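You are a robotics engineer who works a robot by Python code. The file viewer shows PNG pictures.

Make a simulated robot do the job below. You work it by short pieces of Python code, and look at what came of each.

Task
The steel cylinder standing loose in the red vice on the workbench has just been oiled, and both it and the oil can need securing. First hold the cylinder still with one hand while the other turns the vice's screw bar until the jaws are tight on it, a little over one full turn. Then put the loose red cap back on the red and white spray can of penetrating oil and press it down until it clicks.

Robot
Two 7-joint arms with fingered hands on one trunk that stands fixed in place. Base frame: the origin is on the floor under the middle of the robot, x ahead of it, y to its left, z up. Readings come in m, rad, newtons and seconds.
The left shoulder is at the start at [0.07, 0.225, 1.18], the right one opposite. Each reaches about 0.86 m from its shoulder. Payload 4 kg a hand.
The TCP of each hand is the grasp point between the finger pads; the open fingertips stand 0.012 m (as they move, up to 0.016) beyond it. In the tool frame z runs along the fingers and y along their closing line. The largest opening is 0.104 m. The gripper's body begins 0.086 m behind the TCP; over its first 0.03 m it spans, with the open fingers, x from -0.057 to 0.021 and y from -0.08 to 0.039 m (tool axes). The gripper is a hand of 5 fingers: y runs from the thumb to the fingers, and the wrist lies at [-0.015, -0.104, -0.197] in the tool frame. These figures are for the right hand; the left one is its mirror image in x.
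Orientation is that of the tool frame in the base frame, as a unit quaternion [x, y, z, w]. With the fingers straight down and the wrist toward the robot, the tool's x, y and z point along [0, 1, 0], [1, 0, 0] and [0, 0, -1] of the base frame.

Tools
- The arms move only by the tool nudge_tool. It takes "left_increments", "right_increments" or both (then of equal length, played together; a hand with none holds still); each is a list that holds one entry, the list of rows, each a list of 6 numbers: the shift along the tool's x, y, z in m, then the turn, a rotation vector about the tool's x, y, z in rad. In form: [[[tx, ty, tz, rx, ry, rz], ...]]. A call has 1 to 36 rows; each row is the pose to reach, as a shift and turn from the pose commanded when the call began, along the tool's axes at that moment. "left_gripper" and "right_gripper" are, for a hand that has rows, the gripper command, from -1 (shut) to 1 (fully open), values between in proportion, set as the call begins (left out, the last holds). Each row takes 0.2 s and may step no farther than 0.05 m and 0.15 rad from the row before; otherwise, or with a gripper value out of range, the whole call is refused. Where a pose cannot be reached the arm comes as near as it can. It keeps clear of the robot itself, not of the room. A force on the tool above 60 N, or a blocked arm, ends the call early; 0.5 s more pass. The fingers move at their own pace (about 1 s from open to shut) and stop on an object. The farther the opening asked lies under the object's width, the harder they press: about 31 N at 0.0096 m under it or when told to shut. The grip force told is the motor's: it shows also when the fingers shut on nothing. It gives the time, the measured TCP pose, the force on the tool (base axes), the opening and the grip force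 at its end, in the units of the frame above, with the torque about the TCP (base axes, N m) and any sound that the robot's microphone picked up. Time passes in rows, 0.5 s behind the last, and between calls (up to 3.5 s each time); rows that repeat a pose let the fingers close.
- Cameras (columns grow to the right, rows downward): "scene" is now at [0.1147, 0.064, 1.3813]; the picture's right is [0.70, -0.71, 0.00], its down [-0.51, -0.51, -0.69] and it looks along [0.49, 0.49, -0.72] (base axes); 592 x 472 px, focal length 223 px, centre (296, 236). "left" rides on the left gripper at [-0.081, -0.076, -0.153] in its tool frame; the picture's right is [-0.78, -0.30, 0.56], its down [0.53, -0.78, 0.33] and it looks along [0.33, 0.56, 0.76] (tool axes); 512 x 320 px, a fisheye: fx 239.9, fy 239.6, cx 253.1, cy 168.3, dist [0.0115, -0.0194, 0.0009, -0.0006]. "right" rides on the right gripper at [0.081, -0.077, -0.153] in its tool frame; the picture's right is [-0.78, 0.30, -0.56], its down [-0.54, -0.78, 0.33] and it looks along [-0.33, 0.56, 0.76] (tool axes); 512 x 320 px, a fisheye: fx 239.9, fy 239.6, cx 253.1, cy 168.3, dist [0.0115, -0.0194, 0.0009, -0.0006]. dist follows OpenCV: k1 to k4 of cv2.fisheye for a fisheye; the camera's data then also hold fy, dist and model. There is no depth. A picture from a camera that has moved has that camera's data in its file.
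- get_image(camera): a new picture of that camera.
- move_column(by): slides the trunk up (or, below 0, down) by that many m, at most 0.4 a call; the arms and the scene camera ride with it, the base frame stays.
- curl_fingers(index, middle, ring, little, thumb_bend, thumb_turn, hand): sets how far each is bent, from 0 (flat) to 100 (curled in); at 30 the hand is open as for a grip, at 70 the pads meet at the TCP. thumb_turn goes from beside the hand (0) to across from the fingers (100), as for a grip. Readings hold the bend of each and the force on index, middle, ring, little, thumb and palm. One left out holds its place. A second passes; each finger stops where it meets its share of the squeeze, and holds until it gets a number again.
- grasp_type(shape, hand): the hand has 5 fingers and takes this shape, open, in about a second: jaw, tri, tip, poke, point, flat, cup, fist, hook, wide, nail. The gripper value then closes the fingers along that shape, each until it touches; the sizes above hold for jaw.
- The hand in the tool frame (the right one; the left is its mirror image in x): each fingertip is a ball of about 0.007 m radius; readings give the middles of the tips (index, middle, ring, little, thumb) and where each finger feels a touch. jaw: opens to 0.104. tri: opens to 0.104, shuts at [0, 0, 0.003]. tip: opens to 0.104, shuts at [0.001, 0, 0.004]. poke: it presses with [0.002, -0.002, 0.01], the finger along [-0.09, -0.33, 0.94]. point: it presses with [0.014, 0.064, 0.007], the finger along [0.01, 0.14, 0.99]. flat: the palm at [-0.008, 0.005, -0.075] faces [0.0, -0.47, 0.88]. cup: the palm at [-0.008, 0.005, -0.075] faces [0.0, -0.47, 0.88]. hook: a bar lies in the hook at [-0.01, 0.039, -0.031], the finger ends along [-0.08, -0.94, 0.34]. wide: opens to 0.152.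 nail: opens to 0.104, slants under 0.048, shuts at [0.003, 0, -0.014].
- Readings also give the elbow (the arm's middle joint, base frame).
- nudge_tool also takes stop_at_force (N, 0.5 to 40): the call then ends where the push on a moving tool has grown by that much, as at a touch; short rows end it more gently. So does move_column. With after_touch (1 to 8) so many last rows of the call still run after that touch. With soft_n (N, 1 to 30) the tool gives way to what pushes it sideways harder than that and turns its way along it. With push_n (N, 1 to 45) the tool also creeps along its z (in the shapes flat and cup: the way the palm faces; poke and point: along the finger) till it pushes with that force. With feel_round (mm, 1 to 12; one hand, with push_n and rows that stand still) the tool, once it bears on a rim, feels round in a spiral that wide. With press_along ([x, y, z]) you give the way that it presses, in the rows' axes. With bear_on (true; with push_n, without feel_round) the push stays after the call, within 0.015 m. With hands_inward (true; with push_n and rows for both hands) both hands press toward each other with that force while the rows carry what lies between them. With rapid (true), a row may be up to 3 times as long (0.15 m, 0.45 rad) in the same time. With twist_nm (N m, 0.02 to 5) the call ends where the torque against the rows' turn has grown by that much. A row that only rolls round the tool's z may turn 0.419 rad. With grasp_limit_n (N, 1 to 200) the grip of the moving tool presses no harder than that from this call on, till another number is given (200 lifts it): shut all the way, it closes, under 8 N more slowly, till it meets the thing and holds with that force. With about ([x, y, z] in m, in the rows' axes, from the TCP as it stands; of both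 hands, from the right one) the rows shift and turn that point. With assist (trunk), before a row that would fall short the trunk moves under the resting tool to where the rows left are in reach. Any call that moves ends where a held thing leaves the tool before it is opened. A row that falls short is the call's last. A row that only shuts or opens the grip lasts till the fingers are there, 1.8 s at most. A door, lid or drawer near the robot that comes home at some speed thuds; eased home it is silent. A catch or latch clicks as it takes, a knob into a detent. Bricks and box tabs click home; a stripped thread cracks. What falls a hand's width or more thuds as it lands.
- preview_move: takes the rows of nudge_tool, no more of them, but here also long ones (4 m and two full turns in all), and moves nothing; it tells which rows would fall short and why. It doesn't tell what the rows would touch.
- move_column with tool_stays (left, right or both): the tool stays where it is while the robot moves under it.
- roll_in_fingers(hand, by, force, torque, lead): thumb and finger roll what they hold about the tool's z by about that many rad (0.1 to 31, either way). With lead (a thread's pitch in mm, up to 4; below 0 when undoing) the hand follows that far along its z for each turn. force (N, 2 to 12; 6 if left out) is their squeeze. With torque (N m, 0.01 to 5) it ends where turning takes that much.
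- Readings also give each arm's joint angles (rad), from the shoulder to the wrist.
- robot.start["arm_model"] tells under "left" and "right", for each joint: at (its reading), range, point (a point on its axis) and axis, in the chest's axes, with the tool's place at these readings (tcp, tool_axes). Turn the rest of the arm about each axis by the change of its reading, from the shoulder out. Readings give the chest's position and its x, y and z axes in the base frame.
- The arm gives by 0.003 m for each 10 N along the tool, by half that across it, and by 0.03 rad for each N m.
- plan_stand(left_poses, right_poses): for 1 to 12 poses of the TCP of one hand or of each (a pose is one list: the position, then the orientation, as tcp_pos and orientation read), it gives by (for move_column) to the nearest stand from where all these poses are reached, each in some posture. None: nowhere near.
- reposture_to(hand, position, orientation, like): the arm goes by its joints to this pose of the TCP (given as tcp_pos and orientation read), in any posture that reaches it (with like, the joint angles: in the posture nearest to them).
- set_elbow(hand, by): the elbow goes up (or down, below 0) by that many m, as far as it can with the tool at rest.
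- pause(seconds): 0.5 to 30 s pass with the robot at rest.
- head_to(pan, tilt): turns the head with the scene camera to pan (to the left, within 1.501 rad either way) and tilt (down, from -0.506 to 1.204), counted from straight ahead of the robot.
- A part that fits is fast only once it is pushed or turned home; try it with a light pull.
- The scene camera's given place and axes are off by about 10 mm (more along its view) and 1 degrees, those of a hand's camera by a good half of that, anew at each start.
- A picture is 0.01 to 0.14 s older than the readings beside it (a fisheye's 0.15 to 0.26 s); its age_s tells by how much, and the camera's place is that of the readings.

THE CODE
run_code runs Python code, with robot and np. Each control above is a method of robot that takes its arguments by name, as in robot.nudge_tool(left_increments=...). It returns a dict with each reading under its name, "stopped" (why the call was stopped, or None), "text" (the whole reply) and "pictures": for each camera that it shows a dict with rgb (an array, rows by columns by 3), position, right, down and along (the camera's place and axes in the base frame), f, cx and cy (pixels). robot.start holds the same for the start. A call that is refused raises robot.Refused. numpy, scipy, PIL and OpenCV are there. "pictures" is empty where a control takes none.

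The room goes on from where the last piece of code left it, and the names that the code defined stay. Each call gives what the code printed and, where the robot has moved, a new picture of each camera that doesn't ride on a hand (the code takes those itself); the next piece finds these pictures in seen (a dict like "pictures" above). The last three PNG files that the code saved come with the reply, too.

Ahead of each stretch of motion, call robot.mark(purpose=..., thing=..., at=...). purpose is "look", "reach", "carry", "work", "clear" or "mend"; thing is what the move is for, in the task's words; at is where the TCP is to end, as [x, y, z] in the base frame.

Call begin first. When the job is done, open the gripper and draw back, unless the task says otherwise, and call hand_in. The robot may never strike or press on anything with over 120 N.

Request:
begin()

```text
The code runs in /workdir/runs/start0.
time: 0.0
left_tcp_pos: [0.339, 0.4095, 1.2164]
left_orientation: [0.707, 0.707, 0.0, 0.0]
left_wrist_force: [0.0, -0.2, 0.1]
left_ft_torque: [0.03, -0.01, 0.01]
left_grip_width: 0.1036
left_finger_force: 0.0
left_shape: jaw
left_bend: [30.0, 30.0, 30.0, 30.0, 30.0, 97.0]
left_finger forces: [0.1, 0.0, 0.0, 0.0, 0.0, 0.0]
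left_fingertips: [[-0.0063, 0.0575, 0.0034], [0.011, 0.0584, 0.0036], [0.0273, 0.06, 0.0001], [0.0428, 0.0564, -0.0193], [0.0004, -0.0586, 0.0017]]
left_joint angles: [-0.234, 1.517, 1.208, 2.121, 1.717, -1.866, 0.524]
left_elbow: [0.0765, 0.5549, 1.1794]
right_tcp_pos: [0.5954, 0.0603, 1.2097]
right_orientation: [0.707, 0.707, 0.0, 0.0]
right_wrist_force: [-1.0, -0.6, -0.4]
right_ft_torque: [-0.04, 0.02, 0.01]
right_grip_width: 0.1036
right_finger_force: 0.0
right_shape: jaw
right_bend: [30.0, 30.0, 30.0, 30.0, 30.0, 97.0]
right_finger forces: [0.1, 0.0, 0.2, 0.0, 0.0, 0.0]
right_fingertips: [[0.0067, 0.0578, 0.0032], [-0.0106, 0.0598, 0.0045], [-0.0279, 0.0591, 0.0], [-0.0432, 0.057, -0.0186], [-0.0003, -0.0584, 0.0013]]
right_joint angles: [1.974, 0.065, -1.428, 1.213, -1.841, 1.604, -2.014]
right_elbow: [0.3731, -0.2293, 1.3109]
trunk travel left (down, up): [-0.675, 0.265]
chest position: [0.0003, 0.0002, 1.1793]
chest axes: [[1.0, 0.0, -0.0002], [0.0, 1.0, -0.0002], [0.0002, 0.0002, 1.0]]
head pan, tilt: [0.78, 0.808]
at 0 s; pictures: scene
```

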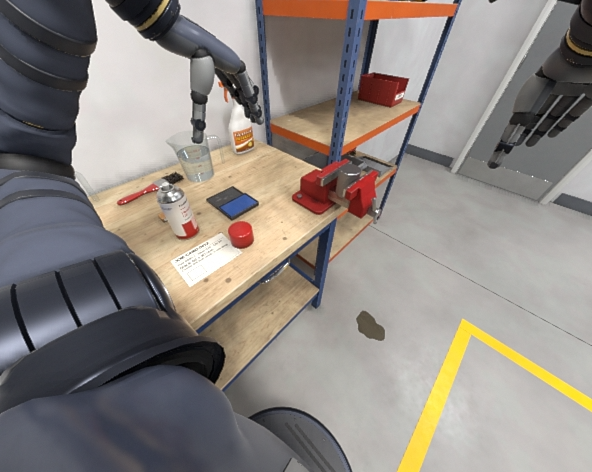

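```python
import numpy as np, cv2, json
from PIL import Image
print(robot.start.keys())
for k,v in robot.start.items():
    if k not in ('pictures','text'): print(k, v)
P={}
for c in ['scene','left','right']:
    r=robot.get_image(camera=c)
    p=r['pictures'][c]
    P[c]=p
    print(c,{k:v for k,v in p.items() if k!='rgb'})
    im=Image.fromarray(p['rgb']); im=im.resize((im.width*2,im.height*2),Image.LANCZOS); im.save(f'{c}0.png')
```

```text
dict_keys(['stopped', 'text', 'time', 'left_tcp_pos', 'left_orientation', 'left_wrist_force', 'left_ft_torque', 'left_grip_width', 'left_finger_force', 'left_shape', 'left_bend', 'left_finger forces', 'left_fingertips', 'left_joint angles', 'left_elbow', 'right_tcp_pos', 'right_orientation', 'right_wrist_force', 'right_ft_torque', 'right_grip_width', 'right_finger_force', 'right_shape', 'right_bend', 'right_finger forces', 'right_fingertips', 'right_joint angles', 'right_elbow', 'trunk travel left (down, up)', 'chest position', 'chest axes', 'head pan, tilt', 'pictures', 'arm_model'])
stopped None
time 0.0
left_tcp_pos [0.339, 0.4095, 1.2164]
left_orientation [0.707, 0.707, 0.0, 0.0]
left_wrist_force [0.0, -0.2, 0.1]
left_ft_torque [0.03, -0.01, 0.01]
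left_grip_width 0.1036
left_finger_force 0.0
left_shape jaw
left_bend [30.0, 30.0, 30.0, 30.0, 30.0, 97.0]
left_finger forces [0.1, 0.0, 0.0, 0.0, 0.0, 0.0]
left_fingertips [[-0.0063, 0.0575, 0.0034], [0.011, 0.0584, 0.0036], [0.0273, 0.06, 0.0001], [0.0428, 0.0564, -0.0193], [0.0004, -0.0586, 0.0017]]
left_joint angles [-0.234, 1.517, 1.208, 2.121, 1.717, -1.866, 0.524]
left_elbow [0.0765, 0.5549, 1.1794]
right_tcp_pos [0.5954, 0.0603, 1.2097]
right_orientation [0.707, 0.707, 0.0, 0.0]
right_wrist_force [-1.0, -0.6, -0.4]
right_ft_torque [-0.04, 0.02, 0.01]
right_grip_width 0.1036
right_finger_force 0.0
right_shape jaw
right_bend [30.0, 30.0, 30.0, 30.0, 30.0, 97.0]
right_finger forces [0.1, 0.0, 0.2, 0.0, 0.0, 0.0]
right_fingertips [[0.0067, 0.0578, 0.0032], [-0.0106, 0.0598, 0.0045], [-0.0279, 0.0591, 0.0], [-0.0432, 0.057, -0.0186], [-0.0003, -0.0584, 0.0013]]
right_joint angles [1.974, 0.065, -1.428, 1.213, -1.841, 1.604, -2.014]
right_elbow [0.3731, -0.2293, 1.3109]
trunk travel left (down, up) [-0.675, 0.265]
chest position [0.0003, 0.0002, 1.1793]
chest axes [[1.0, 0.0, -0.0002], [0.0, 1.0, -0.0002], [0.0002, 0.0002, 1.0]]
head pan, tilt [0.78, 0.808]
arm_model {'left': {'at': [-0.23475, 1.51739, 1.20847, 2.1211, 1.71688, -1.86663, 0.5243], 'range': [[-1.15192, 2.96706], [-0.40143, 2.56563], [-2.56563, 2.56563], [0.03491, 2.51327], [-2.86234, 2.86234], [-2.00713, 2.00713], [-3.00197, 3.00197]], 'point': [[0.0698, 0.1547, 0.0001], [0.0698, 0.2247, 0.0001], [0.0686, 0.3236, -0.005], [0.0769, 0.5553, -0.0004], [0.1308, 0.5252, 0.0798], [0.2331, 0.4241, 0.2339], [0.2662, 0.4241, 0.19]], 'axis': [[0.0, -1.0, -0.0002], [0.9726, 0.0001, -0.2324], [0.0124, -0.9986, 0.0517], [0.8272, -0.0188, -0.5616], [-0.4853, 0.4798, -0.7309], [-0.4006, -0.8651, -0.3019], [-0.602, 0.0001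, 0.7985]], 'slides': [False, False, False, False, False, False, False], 'tcp': [0.3375, 0.4091, 0.0367], 'tool_axes': [[0.0009, 1.0, 0.0006], [1.0, -0.0009, 0.0002], [0.0002, 0.0006, -1.0]]}, 'right': {'at': [1.97432, 0.06545, -1.42681, 1.21335, -1.84132, 1.60361, -2.01446], 'range': [[-1.15192, 2.96706], [-0.40143, 2.56563], [-2.56563, 2.56563], [0.03491, 2.51327], [-2.86234, 2.86234], [-2.00713, 2.00713], [-3.00197, 3.00197]], 'point': [[0.0698, -0.1553, 0.0], [0.0698, -0.2253, 0.0], [0.1607, -0.2317, 0.0388], [0.3727, -0.2271, 0.1325], [0.422, -0.1458, 0.167], [0.4903, 0.0444, 0.227], [0.5234, 0.0444, 0.1831]], 'axis': [[0.0, -1.0, -0.0002], [0.3928, 0.0002, -0.9196], [0.9176, -0.0655, 0.392], [-0.3974, -0.1433, 0.9064], [0.324, 0.9022, 0.2847], [-0.7211, 0.4304, -0.543], [0.6014, -0.0002, -0.7989]], 'slides': [False, False, False, False, False, False, False], 'tcp': [0.5947, 0.0594, 0.0298], 'tool_axes': [[0.0011, 1.0, 0.0006], [1.0, -0.0011, -0.0005], [-0.0005, 0.0006, -1.0]]}}
scene {'position': array([0.1147, 0.064 , 1.3813]), 'right': array([ 0.7033, -0.7109,  0.    ]), 'down': array([-0.5138, -0.5083, -0.6911]), 'along': array([ 0.4913,  0.486 , -0.7227]), 'f': 223.2, 'cx': 296.0, 'cy': 236.0, 'age_s': 0.114}
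left {'position': array([0.2612, 0.3283, 1.3676]), 'right': array([-0.2974, -0.7761, -0.556 ]), 'down': array([-0.7762,  0.5357, -0.3326]), 'along': array([ 0.556 ,  0.3326, -0.7617]), 'f': 239.9, 'cx': 253.1, 'cy': 168.3, 'fy': 239.6, 'dist': array([ 0.0115, -0.0194,  0.0009, -0.0006]), 'model': 'fisheye', 'age_s': 0.233}
right {'position': array([0.5186, 0.1418, 1.3621]), 'right': array([ 0.2956, -0.7763,  0.5567]), 'down': array([-0.7777, -0.534 , -0.3317]), 'along': array([ 0.5548, -0.3349, -0.7616]), 'f': 239.9, 'cx': 253.1, 'cy': 168.3, 'fy': 239.6, 'dist': array([ 0.0115, -0.0194,  0.0009, -0.0006]), 'model': 'fisheye', 'age_s': 0.178}
at 0 s; pictures: scene0.png, left0.png, right0.png
```

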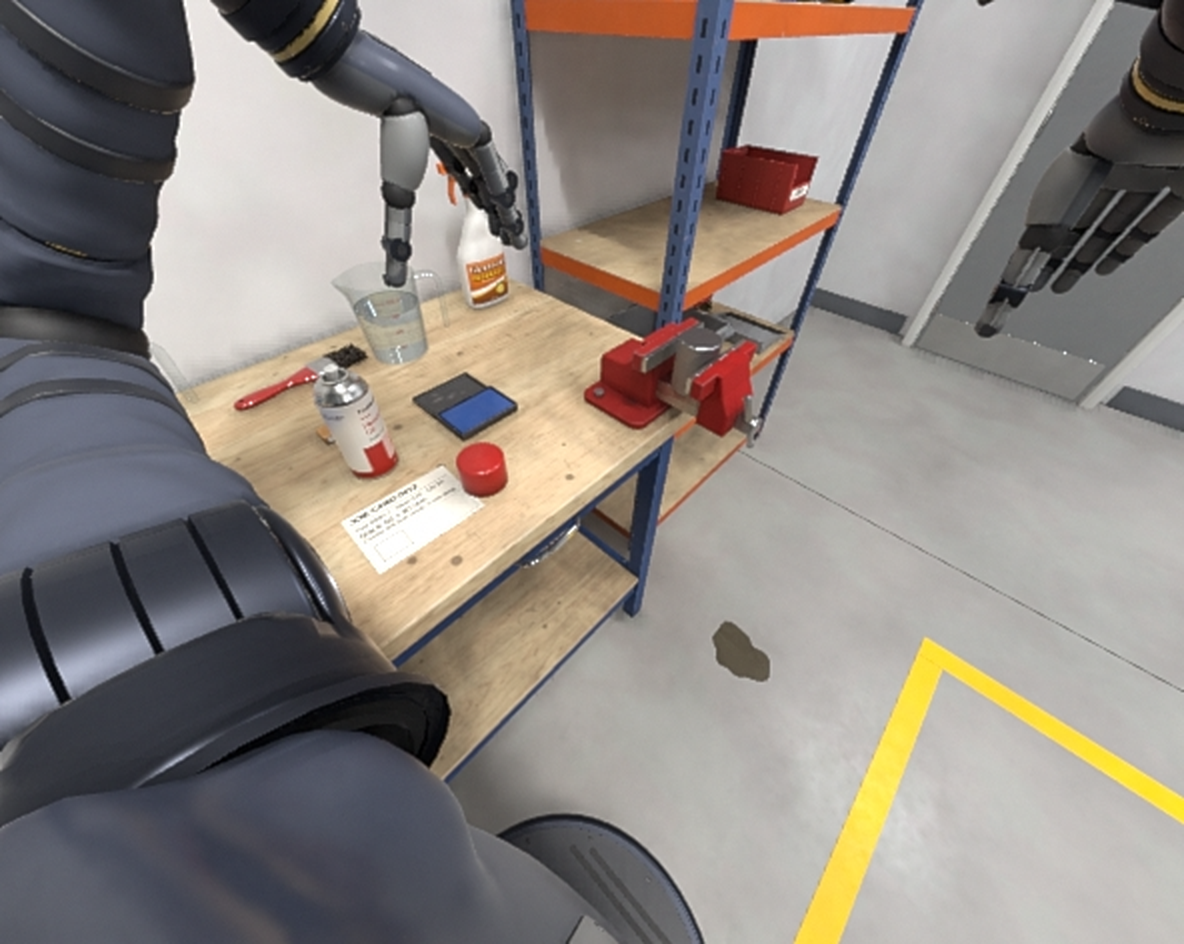

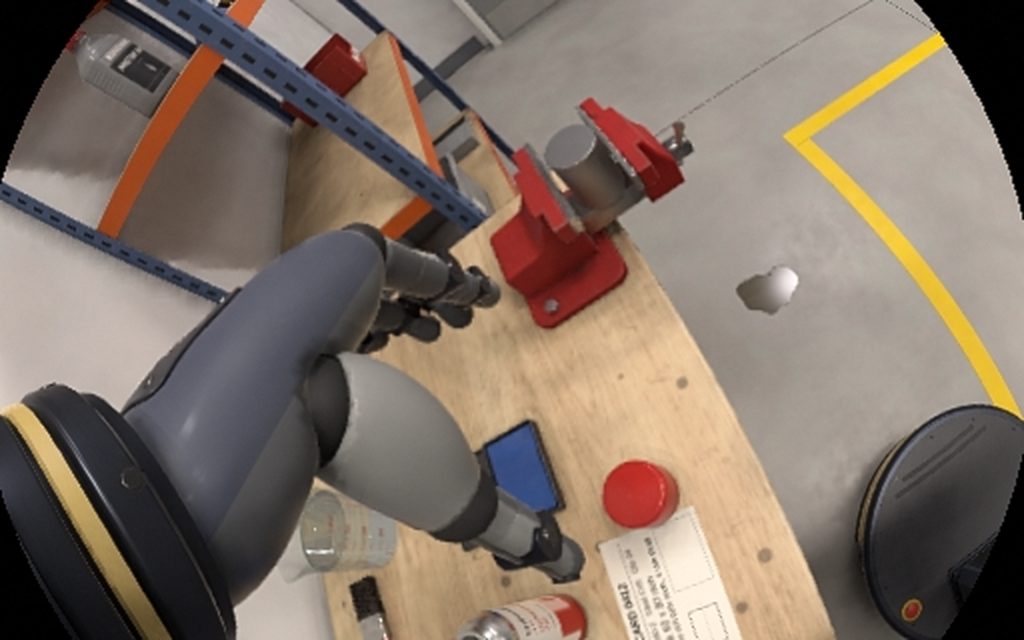

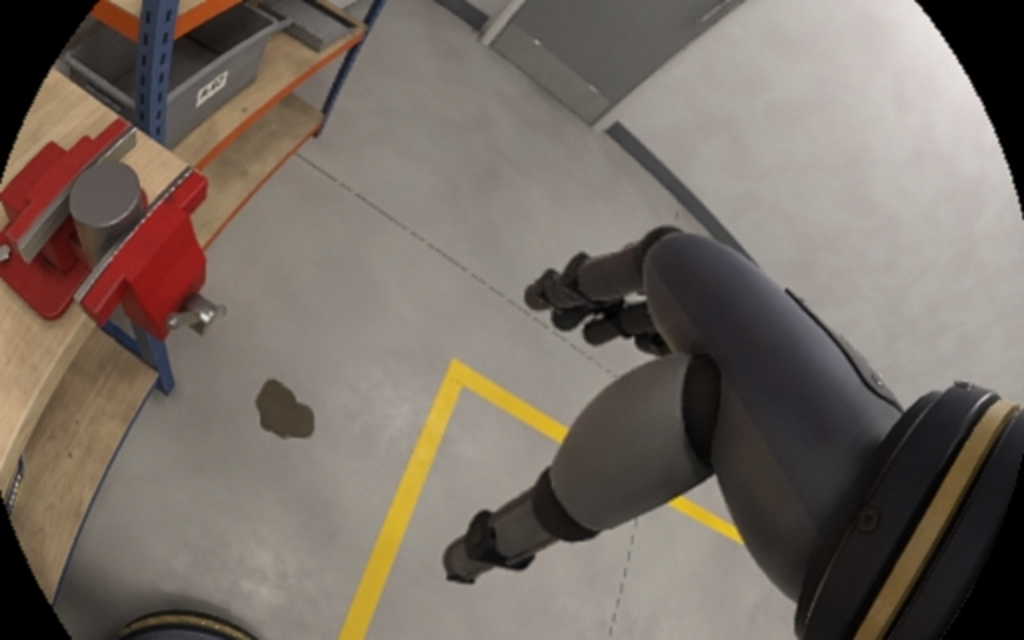

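```python
from scipy.spatial.transform import Rotation as Rot
from PIL import ImageDraw
def ray(p,u,v):
    if 'dist' in p and p.get('model')=='fisheye':
        K=np.array([[p['f'],0,p['cx']],[0,p['fy'],p['cy']],[0,0,1.]])
        xd=(u-p['cx'])/p['f']; yd=(v-p['cy'])/p['fy']
        td=np.hypot(xd,yd); k=p['dist']; t=td
        for _ in range(20):
            t=td/(1+k[0]*t**2+k[1]*t**4+k[2]*t**6+k[3]*t**8)
        if td<1e-9: d=np.array([0,0,1.])
        else: d=np.array([np.sin(t)*xd/td,np.sin(t)*yd/td,np.cos(t)])
    else:
        d=np.array([(u-p['cx'])/p['f'],(v-p['cy'])/p['f'],1.])
    w=d[0]*np.array(p['right'])+d[1]*np.array(p['down'])+d[2]*np.array(p['along'])
    return np.array(p['position']),w/np.linalg.norm(w)
def proj(p,X):
    X=np.asarray(X,float)-np.array(p['position'])
    x,y,z=X@np.array(p['right']),X@np.array(p['down']),X@np.array(p['along'])
    if p.get('model')=='fisheye':
        r=np.hypot(x,y); t=np.arctan2(r,z); k=p['dist']
        td=t*(1+k[0]*t**2+k[1]*t**4+k[2]*t**6+k[3]*t**8)
        return np.array([p['cx']+p['f']*td*x/np.maximum(r,1e-9),p['cy']+p['fy']*td*y/np.maximum(r,1e-9)]).T
    return np.array([p['cx']+p['f']*x/z,p['cy']+p['f']*y/z]).T
def tri(*obs):
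    A=np.zeros((3,3));b=np.zeros(3);R=[]
    for p,u,v in obs:
        o,d=ray(p,u,v);M=np.eye(3)-np.outer(d,d);A+=M;b+=M@o;R.append((o,M))
    X=np.linalg.solve(A,b)
    return X,[round(float(np.linalg.norm(M@(X-o))),4) for o,M in R]
def onz(p,u,v,z):
    o,d=ray(p,u,v);return o+d*(z-o[2])/d[2]
def onpl(p,u,v,ax,val):
    o,d=ray(p,u,v);return o+d*(val-o[ax])/d[ax]
def crop(p,x0,y0,x1,y1,name,s=None,pts=None,grid=10,gain=1.0):
    im=Image.fromarray(p['rgb']).crop((x0,y0,x1,y1))
    if gain!=1.0:
        a=np.array(im).astype(float)/255; im=Image.fromarray((255*a**(1/gain)).astype(np.uint8))
    if s is None: s=int(min(1100/(x1-x0),900/(y1-y0)))
    im=im.resize((im.width*s,im.height*s),Image.BICUBIC)
    d=ImageDraw.Draw(im)
    if grid:
        for x in range((x0//grid+1)*grid,x1,grid):
            d.line([((x-x0+.5)*s,0),((x-x0+.5)*s,8)],fill=(0,255,0)); d.text(((x-x0+.5)*s+2,8),str(x),fill=(0,255,0))
        for y in range((y0//grid+1)*grid,y1,grid):
            d.line([(0,(y-y0+.5)*s),(8,(y-y0+.5)*s)],fill=(0,255,0)); d.text((10,(y-y0+.5)*s-5),str(y),fill=(0,255,0))
    if pts is not None:
        for q in np.atleast_2d(pts):
            u,v=proj(p,q); X=(u-x0+.5)*s;Y=(v-y0+.5)*s
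            d.ellipse([X-2,Y-2,X+2,Y+2],fill=(0,255,255))
    im.save(name); return s
np.set_printoptions(precision=4,suppress=True)
print(crop(P['scene'],285,140,400,235,'a.png'))
print(crop(P['left'],235,35,360,175,'b.png'))
print(crop(P['right'],0,45,130,185,'c.png'))
```

```text
9
6
6
at 0 s; pictures: a.png, b.png, c.png
```

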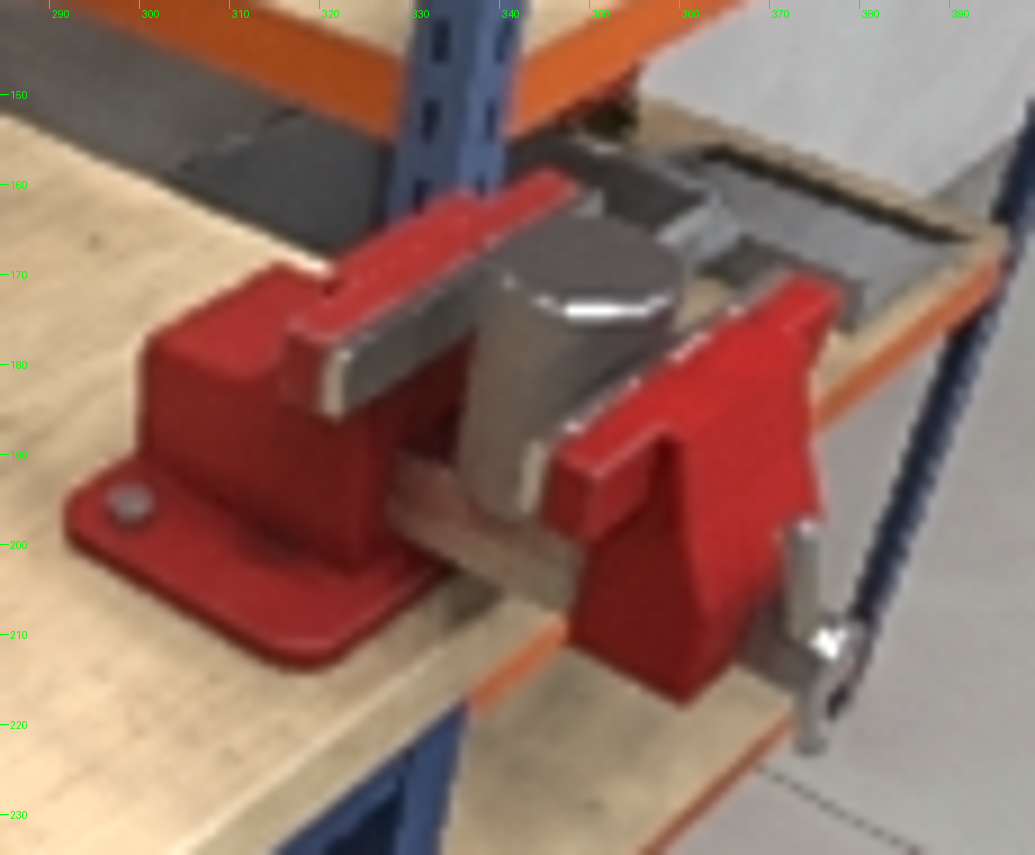

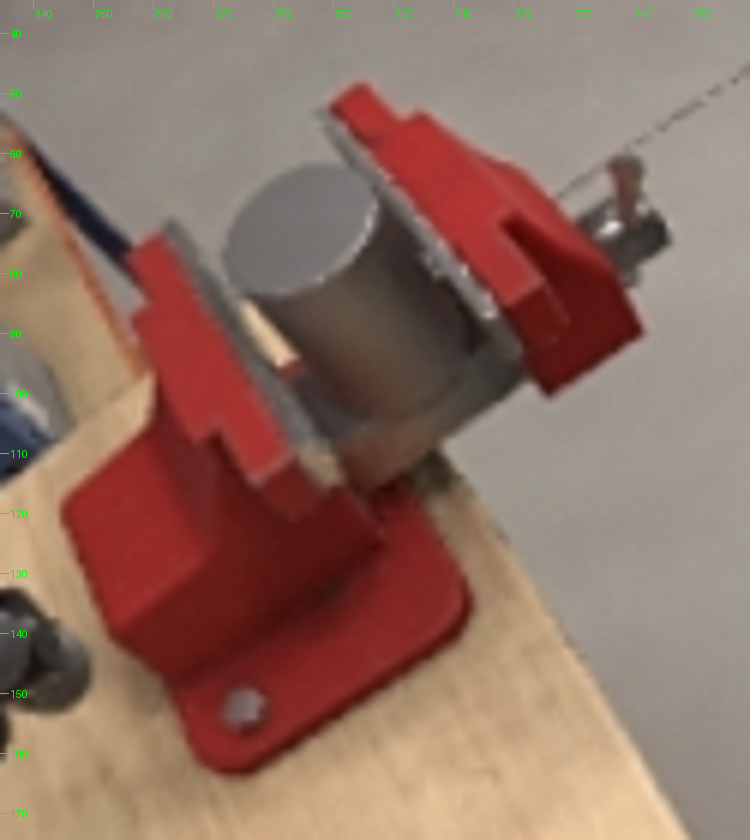

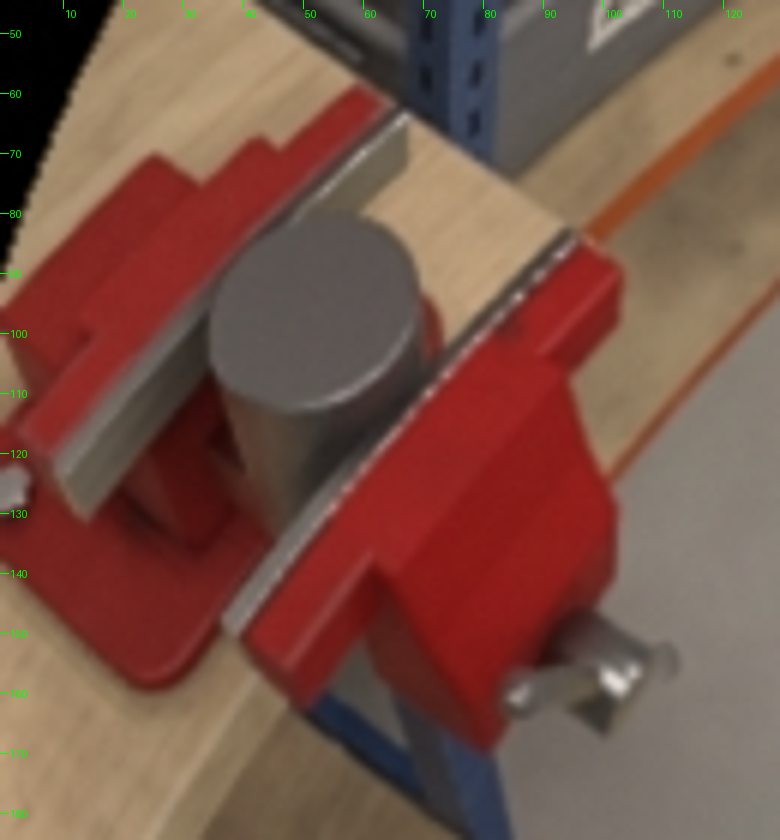

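```python
S,L,R=P['scene'],P['left'],P['right']
def c2(X,Y,x0,y0,s): return (x0+X/s-.5,y0+Y/s-.5)
s_=lambda X,Y:(S,*c2(X,Y,285,140,9)); l_=lambda X,Y:(L,*c2(X,Y,235,35,6)); r_=lambda X,Y:(R,*c2(X,Y,0,45,6))
print('cyl top',tri(s_(590,263),l_(302,230),r_(314,311)))
print('cyl top LR',tri(l_(302,230),r_(314,311)))
print('bar top',tri(s_(803,527),l_(625,165),r_(518,697)))
print('bar bot',tri(s_(812,742),l_(630,278),r_(662,660)))
print('bar bot',tri(s_(812,742),r_(662,660)))
print('bolt',tri(s_(128,502),l_(243,707),r_(10,488)))
print('fixed near',tri(s_(345,350),l_(318,437),r_(62,470)))
print('fixed far',tri(s_(600,197),l_(172,220),r_(408,115)))
print('mov near',tri(s_(530,448),l_(490,318),r_(222,620)))
print('mov far',tri(s_(778,272),l_(318,112),r_(572,230)))
print(crop(S,140,165,270,290,'a.png'))
print(crop(L,215,200,375,320,'b.png'))
```

```text
cyl top (array([0.635 , 0.3382, 1.059 ]), [0.0204, 0.0112, 0.0125])
cyl top LR (array([0.6442, 0.3298, 1.0545]), [0.0046, 0.0046])
bar top (array([0.6006, 0.2379, 1.0315]), [0.0167, 0.01, 0.0109])
bar bot (array([0.6722, 0.238 , 0.9033]), [0.019, 0.0125, 0.0123])
bar bot (array([0.6935, 0.2526, 0.873 ]), [0.0114, 0.0114])
bolt (array([0.5714, 0.466 , 0.9375]), [0.0265, 0.0161, 0.0126])
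fixed near (array([0.5679, 0.3759, 1.0419]), [0.0226, 0.0141, 0.0125])
fixed far (array([0.7009, 0.3745, 1.0445]), [0.0225, 0.0118, 0.0134])
mov near (array([0.5689, 0.3091, 1.0396]), [0.0197, 0.0123, 0.0114])
mov far (array([0.6998, 0.3061, 1.0459]), [0.0209, 0.0111, 0.0135])
7
6
at 0 s; pictures: a.png, b.png
```

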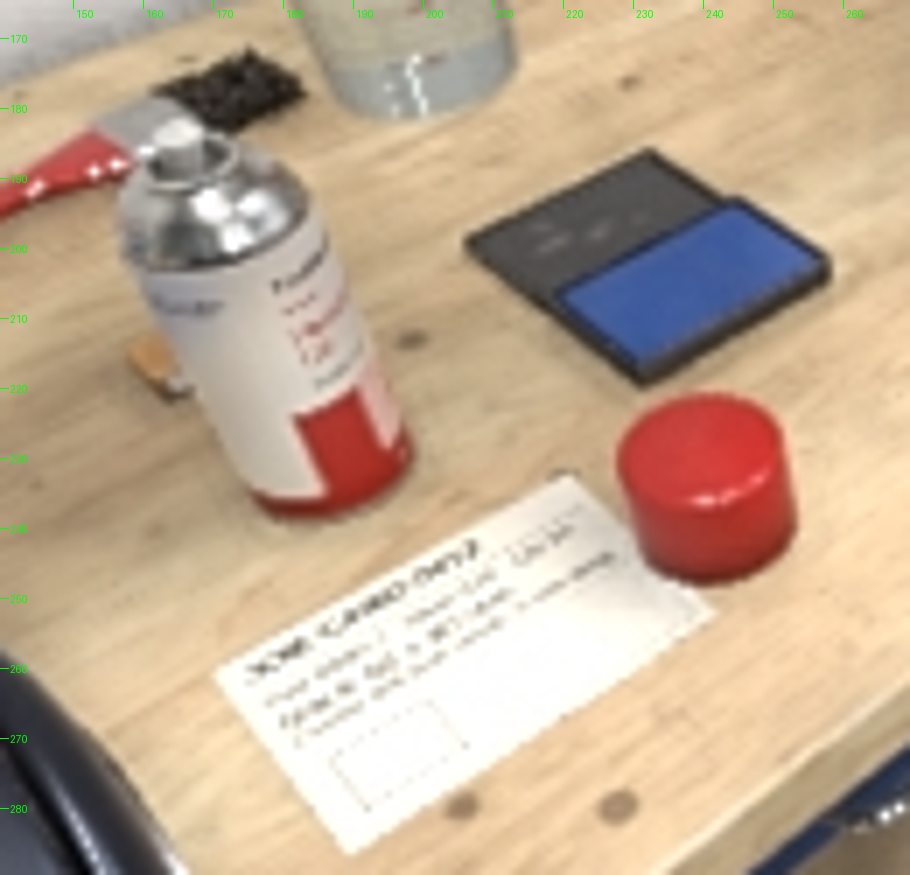

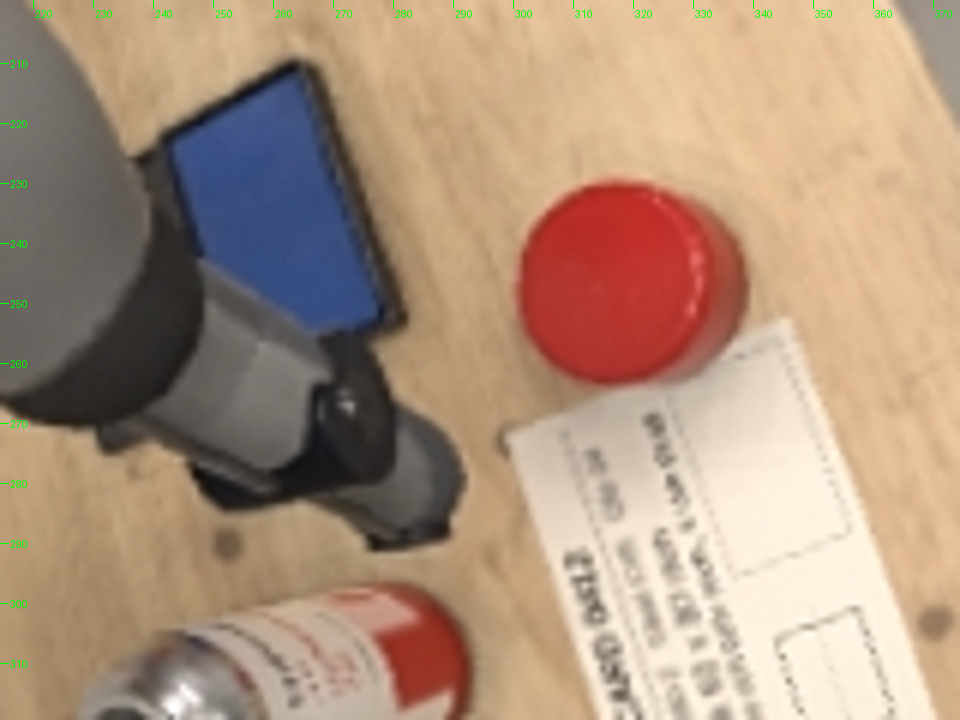

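```python
st=robot.start
def T_of(r,h):
    return np.array(r[h+'_tcp_pos']),Rot.from_quat(r[h+'_orientation']).as_matrix()
def tips(r,h):
    p,Rm=T_of(r,h);return p+np.array(r[h+'_fingertips'])@Rm.T
tl=tips(st,'left');tr=tips(st,'right')
print(tl,tr)
def multi(items,name,s=8,cols=3,gain=1.0):
    ims=[]
    for it in items:
        p,x0,y0,x1,y1=it[:5]; pts=it[5] if len(it)>5 else None
        crop(p,x0,y0,x1,y1,'/tmp/_t.png',s=s,pts=pts,gain=gain); ims.append(Image.open('/tmp/_t.png').copy())
    w=max(i.width for i in ims);h=max(i.height for i in ims)
    rows=(len(ims)+cols-1)//cols
    out=Image.new('RGB',(w*min(cols,len(ims)),h*rows))
    for k,i in enumerate(ims): out.paste(i,((k%cols)*w,(k//cols)*h))
    out.save(name)
multi([(S,175,105,225,155,tl),(S,230,85,280,135,tl),(S,475,125,525,175,tr),(L,255,255,305,305,tl),(L,210,125,260,175,tl),(R,210,250,260,300,tr)],'a.png',gain=1.4)
multi([(S,440,300,490,350),(L,375,45,425,95),(R,205,160,255,210),(S,345,300,395,350),(L,360,120,410,170),(R,117,180,167,230)],'b.png')
multi([(R,250,120,300,170,tr),(S,295,270,345,320),(R,60,160,110,210),(S,430,140,480,190),(L,220,0,270,50),(R,220,0,270,50)],'c.png',gain=1.3)
```

```text
[[0.3965 0.4032 1.213 ]
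 [0.3974 0.4205 1.2128]
 [0.399  0.4368 1.2163]
 [0.3954 0.4523 1.2357]
 [0.2804 0.4099 1.2147]] [[0.6532 0.067  1.2065]
 [0.6552 0.0497 1.2052]
 [0.6545 0.0324 1.2097]
 [0.6524 0.0171 1.2283]
 [0.537  0.06   1.2084]]
at 0 s; pictures: b.png, _t.png, c.png
```

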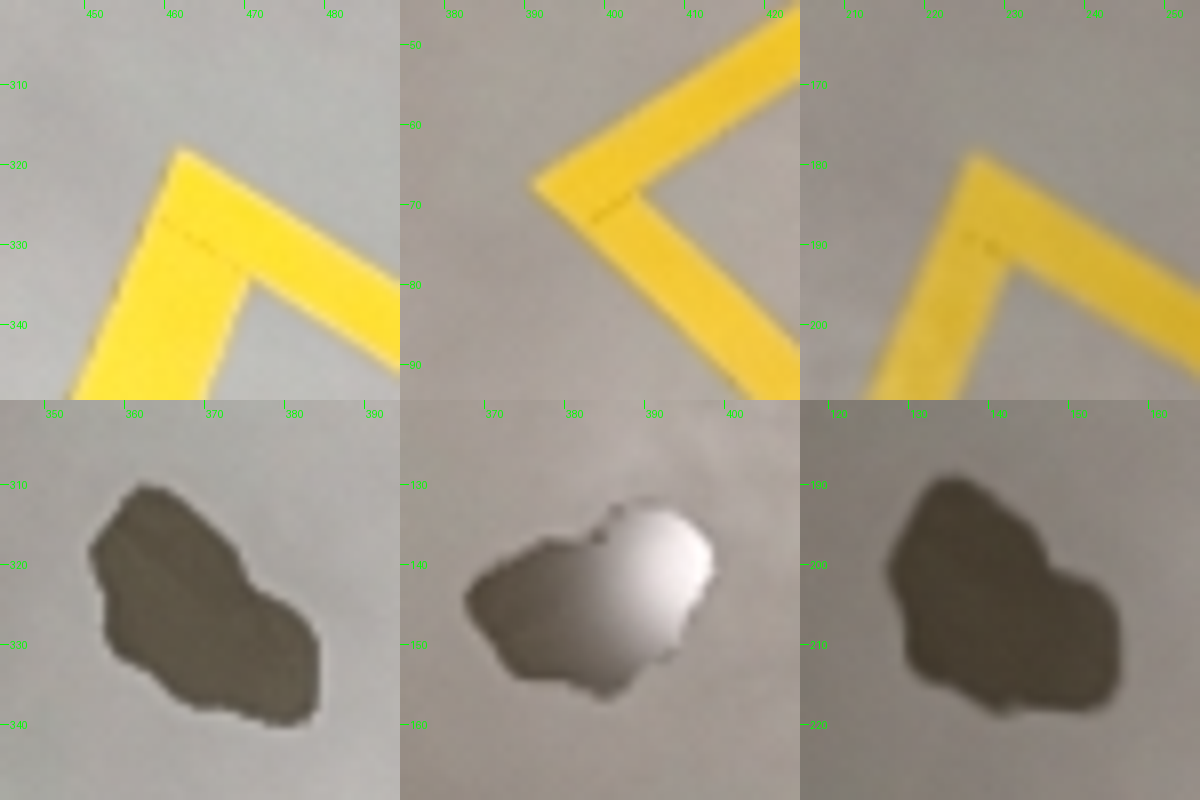

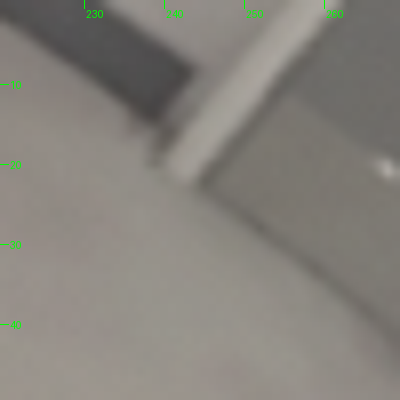

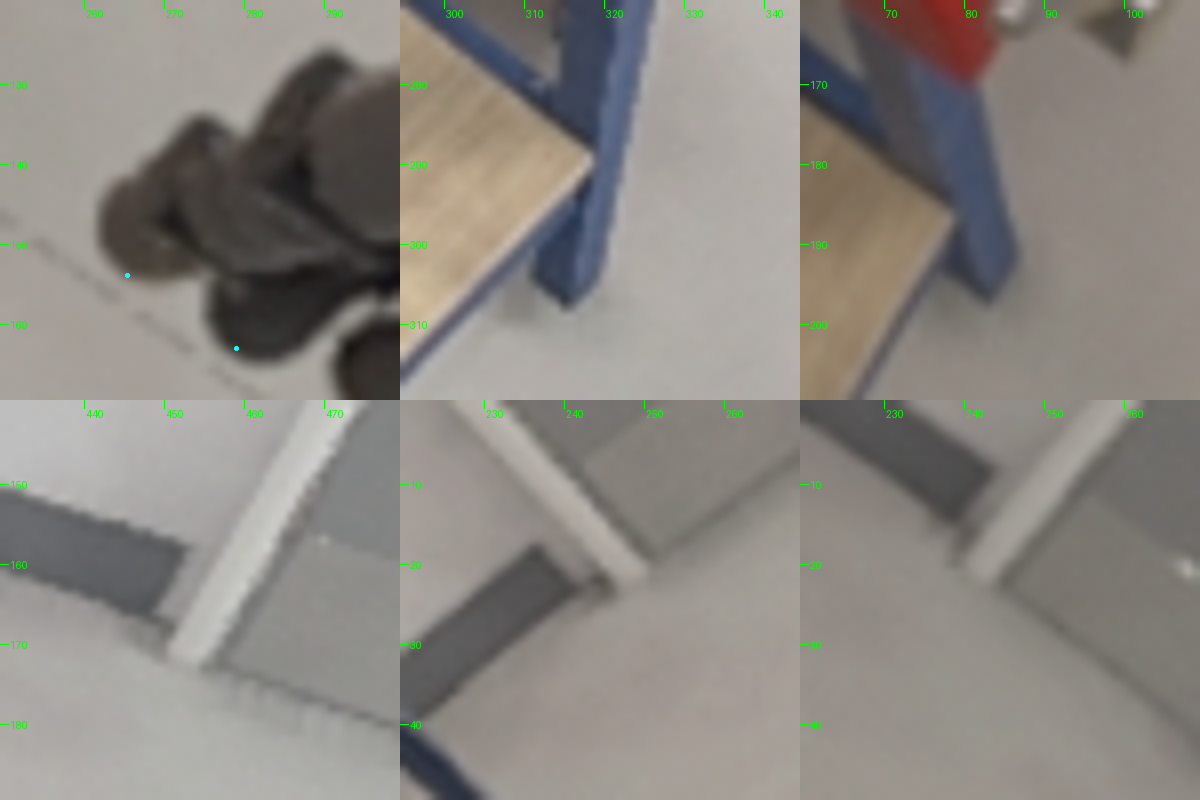

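```python
def cropim(p,x0,y0,x1,y1,s=8,pts=None,grid=10,gain=1.0):
    im=Image.fromarray(p['rgb']).crop((x0,y0,x1,y1))
    if gain!=1.0:
        a=np.array(im).astype(float)/255; im=Image.fromarray((255*a**(1/gain)).astype(np.uint8))
    im=im.resize((im.width*s,im.height*s),Image.BICUBIC)
    d=ImageDraw.Draw(im)
    if grid:
        for x in range((x0//grid+1)*grid,x1,grid):
            d.line([((x-x0+.5)*s,0),((x-x0+.5)*s,8)],fill=(0,255,0)); d.text(((x-x0+.5)*s+2,8),str(x),fill=(0,255,0))
        for y in range((y0//grid+1)*grid,y1,grid):
            d.line([(0,(y-y0+.5)*s),(8,(y-y0+.5)*s)],fill=(0,255,0)); d.text((10,(y-y0+.5)*s-5),str(y),fill=(0,255,0))
    if pts is not None:
        for q in np.atleast_2d(pts):
            u,v=proj(p,q); X=(u-x0+.5)*s;Y=(v-y0+.5)*s
            d.ellipse([X-1.5,Y-1.5,X+1.5,Y+1.5],fill=(0,255,255))
    return im
def multi(items,name,s=8,cols=3,gain=1.0):
    ims=[cropim(*it[:5],s=s,pts=(it[5] if len(it)>5 else None),gain=gain) for it in items]
    w=max(i.width for i in ims);h=max(i.height for i in ims)
    rows=(len(ims)+cols-1)//cols
    out=Image.new('RGB',(w*min(cols,len(ims)),h*rows))
    for k,i in enumerate(ims): out.paste(i,((k%cols)*w,(k//cols)*h))
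    out.save(name)
multi([(S,175,105,225,155,tl),(S,230,85,280,135,tl),(S,475,125,525,175,tr),(L,255,255,305,305,tl),(L,210,125,260,175,tl),(R,210,250,260,300,tr)],'a.png',gain=1.4)
multi([(S,260,215,310,265),(L,320,165,370,215),(L,350,265,400,315),(S,295,40,345,90),(S,355,65,405,115),(L,140,10,190,60)],'b.png')
```

```text
at 0 s; pictures: a.png, b.png
```

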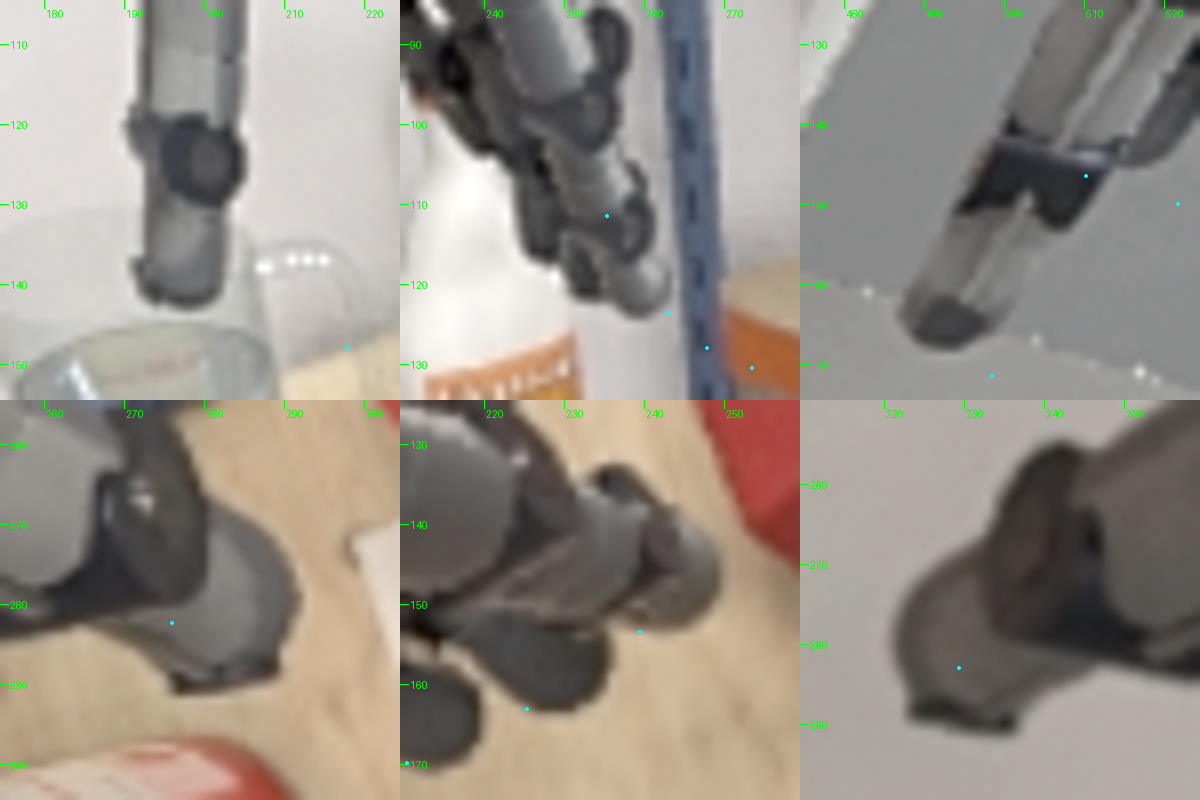

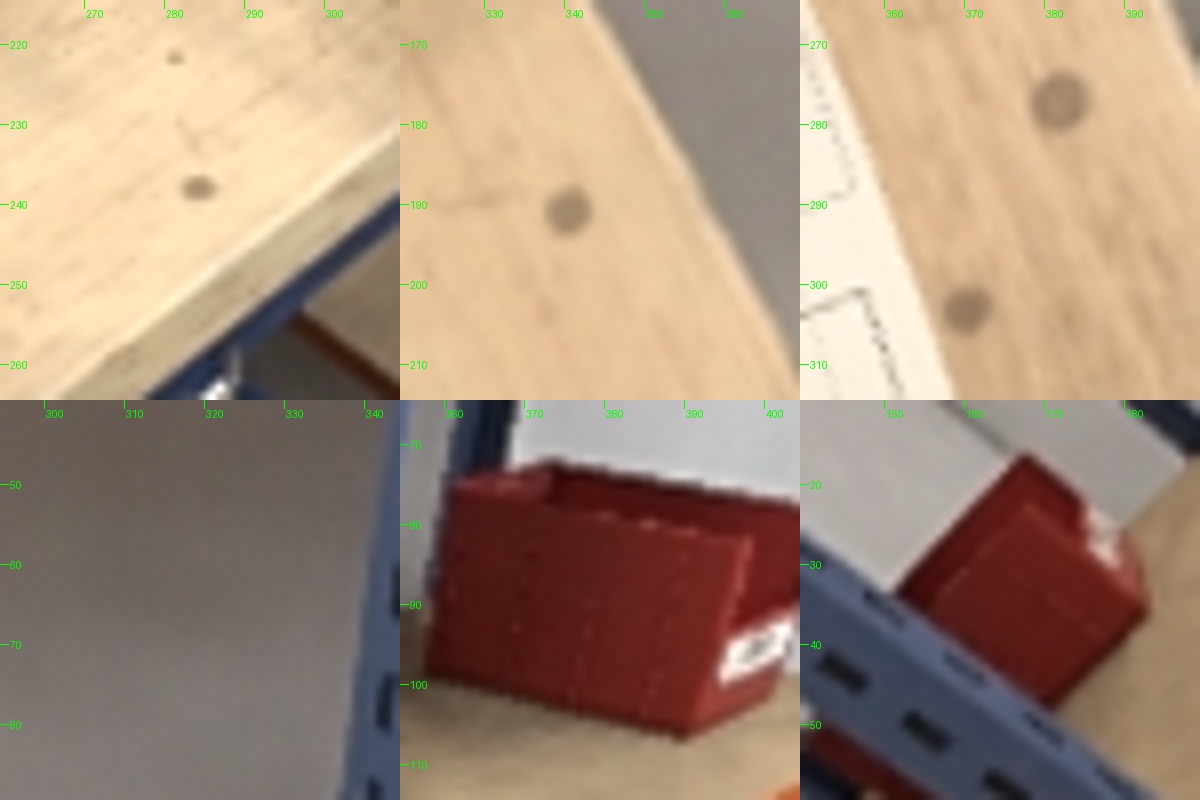

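```python
from scipy.optimize import least_squares
PIC={'S0':('scene',S),'L0':('left',L),'R0':('right',R)}
OBS={}  # name -> list of (picname,u,v,sig)
KNOWN={} # name -> (xyz with nan, sigma)
def ob(name,pic,uv,sig=0.7): OBS.setdefault(name,[]).append((pic,uv[0],uv[1],sig))
def mc(X,Y,x0,y0,s=8,w=400): return (x0+(X%w)/s-.5,y0+(Y%w)/s-.5)
# vice
for n,a,b,c in [('cyl',(590,263),(302,230),(314,311)),('bartop',(803,527),(625,165),(518,697)),('bolt',(128,502),(243,707),(10,488)),
   ('fn',(345,350),(318,437),(62,470)),('ff',(600,197),(172,220),(408,115)),('mn',(530,448),(490,318),(222,620)),('mf',(778,272),(318,112),(572,230))]:
    sg=0.7 if n in('cyl','bolt','bartop') else 1.3
    ob(n,'S0',c2(*a,285,140,9),sg);ob(n,'L0',c2(*b,235,35,6),sg);ob(n,'R0',c2(*c,0,45,6),sg)
ob('barbot','S0',c2(812,742,285,140,9),1);ob('barbot','R0',c2(662,660,0,45,6),1)
ob('y_out','S0',mc(179,145,440,300));ob('y_out','L0',mc(529,184,375,45));ob('y_out','R0',mc(974,149,205,160))
ob('y_in','S0',mc(251,277,440,300));ob('y_in','L0',mc(638,190,375,45));ob('y_in','R0',mc(1013,262,205,160))
ob('stain','S0',mc(250,585,345,300),1);ob('stain','L0',mc(605,535,360,120),1.5);ob('stain','R0',mc(1050,568,117,180),1)
ob('leg','S0',mc(568,308,295,270));ob('leg','R0',mc(990,303,60,160))
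ob('lowsh','S0',mc(596,158,295,270));ob('lowsh','R0',mc(955,213,60,160))
ob('skirt','S0',mc(188,547,430,140));ob('skirt','L0',mc(540,543,220,0));ob('skirt','R0',mc(998,468,220,0))
ob('door','S0',mc(186,664,430,140),1);ob('door','L0',mc(634,580,220,0),1);ob('door','R0',mc(980,580,220,0),1)
ob('k1','S0',mc(199,188,260,215),.4);ob('k1','L0',mc(569,211,320,165),.4)
ob('k2','S0',c2(618,807,140,165,7),.4);ob('k2','L0',mc(1060,102,350,265),.4)
ob('k3','S0',c2(461,805,140,165,7),.4);ob('k3','L0',mc(968,310,350,265),.4)
ob('k4','S0',c2(411,340,140,165,7),.5);ob('k4','L0',c2(228,543,215,200,6),.5)
ob('card1','S0',c2(572,474,140,165,7));ob('card1','L0',c2(505,437,215,200,6))
ob('card2','S0',c2(718,612,140,165,7));ob('card2','L0',c2(789,318,215,200,6))
ob('captop','S0',c2(702,448,140,165,7));ob('captop','L0',c2(614,282,215,200,6))
ob('pad1','S0',c2(820,257,140,165,7));ob('pad1','L0',c2(297,70,215,200,6))
ob('pad2','S0',c2(643,363,140,165,7));ob('pad2','L0',c2(385,315,215,200,6))
ob('bin1','S0',mc(683,740,355,65),1);ob('bin1','L0',mc(1148,610,140,10),1)
ob('bin2','S0',mc(750,538,355,65),1);ob('bin2','L0',mc(1027,503,140,10),1)
nan=np.nan
for n in ['y_out','y_in','stain','leg','door']: KNOWN[n]=(np.array([nan,nan,0.]),0.002)
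ob('lth','S0',(197.2,138),1.2);KNOWN['lth']=(tl[4],0.002)
ob('lin','S0',(259.3,120.3),1.0);KNOWN['lin']=(tl[0],0.002)
ob('rth','S0',(493.5,163.5),1.5);KNOWN['rth']=(tr[4],0.002)
ob('lth','L0',(283,281),2.5);ob('lin','L0',(243.5,147),2.5);ob('rth','R0',(229.5,280.5),2.5)
ob('rin','R0',(268.5,148),2.5);KNOWN['rin']=(tr[0],0.002)
PLANES=[['k1','k2','k3','k4','card1','card2']]
CAMS=['scene','left','right']
CAL={c:np.zeros(6) for c in CAMS}
def corr(p,cam,cal=None):
    c=CAL[cam] if cal is None else cal
    M=np.array([p['right'],p['down'],p['along']]).T
    U,_,Vt=np.linalg.svd(M);M=U@Vt
    q=dict(p);q['position']=np.array(p['position'])+M@c[:3]
    M2=M@Rot.from_rotvec(c[3:]).as_matrix()
    q['right'],q['down'],q['along']=M2[:,0],M2[:,1],M2[:,2]
    return q
PTS={}
def BA(verbose=True):
    names=list(OBS)
    x0=[CAL[c] for c in CAMS]
    for n in names:
        if n in KNOWN and not np.isnan(KNOWN[n][0]).any(): x0.append(KNOWN[n][0])
        elif len(OBS[n])>1: x0.append(tri(*[(corr(PIC[p][1],PIC[p][0]),u,v) for p,u,v,s in OBS[n]])[0])
        else: x0.append(PTS.get(n,np.array([.5,.3,1.])))
    x0=np.concatenate(x0)
    def f(x,rep=False):
        cal={c:x[6*i:6*i+6] for i,c in enumerate(CAMS)}
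        X={n:x[18+3*i:21+3*i] for i,n in enumerate(names)}
        cp={k:corr(p,c,cal[c]) for k,(c,p) in PIC.items()}
        r=[]
        for c in CAMS:
            sg=np.array([.01,.01,.015,.0175,.0175,.0175])*(1 if c=='scene' else .55)
            r+=list(cal[c]/sg)
        for n in names:
            for p,u,v,s in OBS[n]:
                e=proj(cp[p],X[n])-[u,v]; r+=list(e/s)
                if rep and np.hypot(*e)>2*s: print('  res',n,p,e)
            if n in KNOWN:
                k,s=KNOWN[n]; m=~np.isnan(k); r+=list((X[n][m]-k[m])/s)
        for pl in PLANES:
            z=np.array([X[n][2] for n in pl]); r+=list((z-z.mean())/0.0005)
        return np.array(r)
    sol=least_squares(f,x0,loss='soft_l1',f_scale=2.0,x_scale=0.01)
    x=sol.x
    for i,c in enumerate(CAMS): CAL[c]=x[6*i:6*i+6].copy()
    cov=np.linalg.inv(sol.jac.T@sol.jac);sd=np.sqrt(np.diag(cov))
    for i,n in enumerate(names): PTS[n]=x[18+3*i:21+3*i].copy()
    if verbose:
        f(x,True);print('cost',sol.cost,'n',len(sol.fun)-len(x))
        for i,c in enumerate(CAMS): print(c,CAL[c],sd[6*i:6*i+6])
        for i,n in enumerate(names): print(n,PTS[n],sd[18+3*i:21+3*i])
BA()
```

```text
cost 11.30778853234185 n 75
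scene [ 0.0094  0.0054  0.0232 -0.0013  0.0313  0.0085] [0.003  0.0029 0.0029 0.006  0.006  0.0047]
left [-0.0026  0.0025  0.0042 -0.0129 -0.0088 -0.0051] [0.002  0.0021 0.0026 0.0057 0.0061 0.0053]
right [-0.0015  0.0018  0.0012 -0.0082  0.0029  0.0037] [0.0021 0.0019 0.0025 0.006  0.0058 0.0058]
cyl [0.6516 0.3395 1.0401] [0.0031 0.0025 0.0034]
bartop [0.6131 0.2356 1.0141] [0.0028 0.0021 0.0033]
bolt [0.5844 0.4677 0.9208] [0.0037 0.0032 0.0044]
fn [0.5808 0.3766 1.0264] [0.0035 0.0031 0.0044]
ff [0.7239 0.3785 1.0223] [0.0052 0.0038 0.0053]
mn [0.5806 0.3085 1.0244] [0.0033 0.0026 0.0042]
mf [0.7238 0.3077 1.0223] [0.005  0.0033 0.0052]
barbot [0.6898 0.2357 0.8808] [0.005  0.0034 0.0073]
y_out [ 1.3014 -0.306  -0.    ] [0.0112 0.0095 0.002 ]
y_in [ 1.2291 -0.3773 -0.    ] [0.0107 0.0095 0.002 ]
stain [0.8953 0.0742 0.0001] [0.0093 0.0081 0.002 ]
leg [0.7111 0.4055 0.0001] [0.0087 0.0077 0.002 ]
lowsh [0.7067 0.4024 0.2461] [0.0089 0.0075 0.0176]
skirt [3.1651 0.3905 0.1471] [0.1387 0.0194 0.0578]
door [ 3.1386  0.3125 -0.    ] [0.043  0.0176 0.002 ]
k1 [0.4292 0.3801 0.8983] [0.003  0.0026 0.004 ]
k2 [0.2379 0.3806 0.8983] [0.0027 0.0028 0.004 ]
k3 [0.2013 0.419  0.8983] [0.0029 0.003  0.004 ]
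k4 [0.318  0.6514 0.8983] [0.0035 0.0049 0.004 ]
card1 [0.3178 0.5295 0.8983] [0.0032 0.0038 0.004 ]
card2 [0.3135 0.4243 0.8983] [0.0029 0.0031 0.004 ]
captop [0.3423 0.46   0.9425] [0.003  0.0035 0.0054]
pad1 [0.4719 0.5497 0.9139] [0.0047 0.0051 0.007 ]
pad2 [0.3734 0.5516 0.9096] [0.0037 0.005  0.0067]
bin1 [1.534  0.635  0.9577] [0.0517 0.0177 0.0172]
bin2 [1.5352 0.6302 1.0777] [0.0497 0.017  0.0128]
lth [0.2795 0.4097 1.2146] [0.0017 0.0017 0.0017]
lin [0.397  0.4032 1.2134] [0.0017 0.0017 0.0016]
rth [0.5365 0.0601 1.2079] [0.0017 0.0017 0.0017]
rin [0.654  0.0668 1.2073] [0.0019 0.0018 0.0019]
at 0 s; pictures: none, as the robot has not moved
```

```python
Sc,Lc,Rc=corr(S,'scene'),corr(L,'left'),corr(R,'right')
def fitcirc(Q):
    Q=np.array(Q)[:,:2];A=np.c_[2*Q,np.ones(len(Q))];s=np.linalg.lstsq(A,(Q**2).sum(1),rcond=None)[0]
    r=np.sqrt(s[2]+s[0]**2+s[1]**2);return s[:2],r,np.std(np.linalg.norm(Q-s[:2],axis=1))
z=1.040
print(fitcirc([onz(Rc,*c2(X,Y,0,45,6),z) for X,Y in [(209,330),(330,211),(419,290),(295,410),(240,245),(385,232),(390,365),(235,390)]]))
print(fitcirc([onz(Lc,*c2(X,Y,235,35,6),z) for X,Y in [(224,250),(320,163),(379,205),(275,296),(255,190),(350,265),(362,175),(238,282)]]))
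def circ(c,r,ax=2,n=36):
    t=np.linspace(0,2*np.pi,n,endpoint=False);c=np.array(c)
    a,b=[i for i in range(3) if i!=ax];Q=np.tile(c,(n,1));Q[:,a]+=r*np.cos(t);Q[:,b]+=r*np.sin(t);return Q
def line(a,b,n=15): return np.linspace(a,b,n)
M=np.vstack([circ(PTS['cyl'],.029),line(PTS['fn'],PTS['ff']),line(PTS['mn'],PTS['mf']),line(PTS['bartop'],PTS['barbot'])])
cropim(Rc,0,45,130,185,s=7,pts=M,gain=1.3).save('a.png')
cropim(Lc,245,35,360,135,s=9,pts=M,gain=1.3).save('b.png')
cropim(Sc,310,150,390,230,s=11,pts=M,gain=1.3).save('c.png')
```

```text
(array([0.6522, 0.3415]), np.float64(0.030152501054556167), np.float64(0.0010200721535191966))
(array([0.6533, 0.3398]), np.float64(0.030217390431855676), np.float64(0.0011715795135903567))
at 0 s; pictures: a.png, b.png, c.png
```

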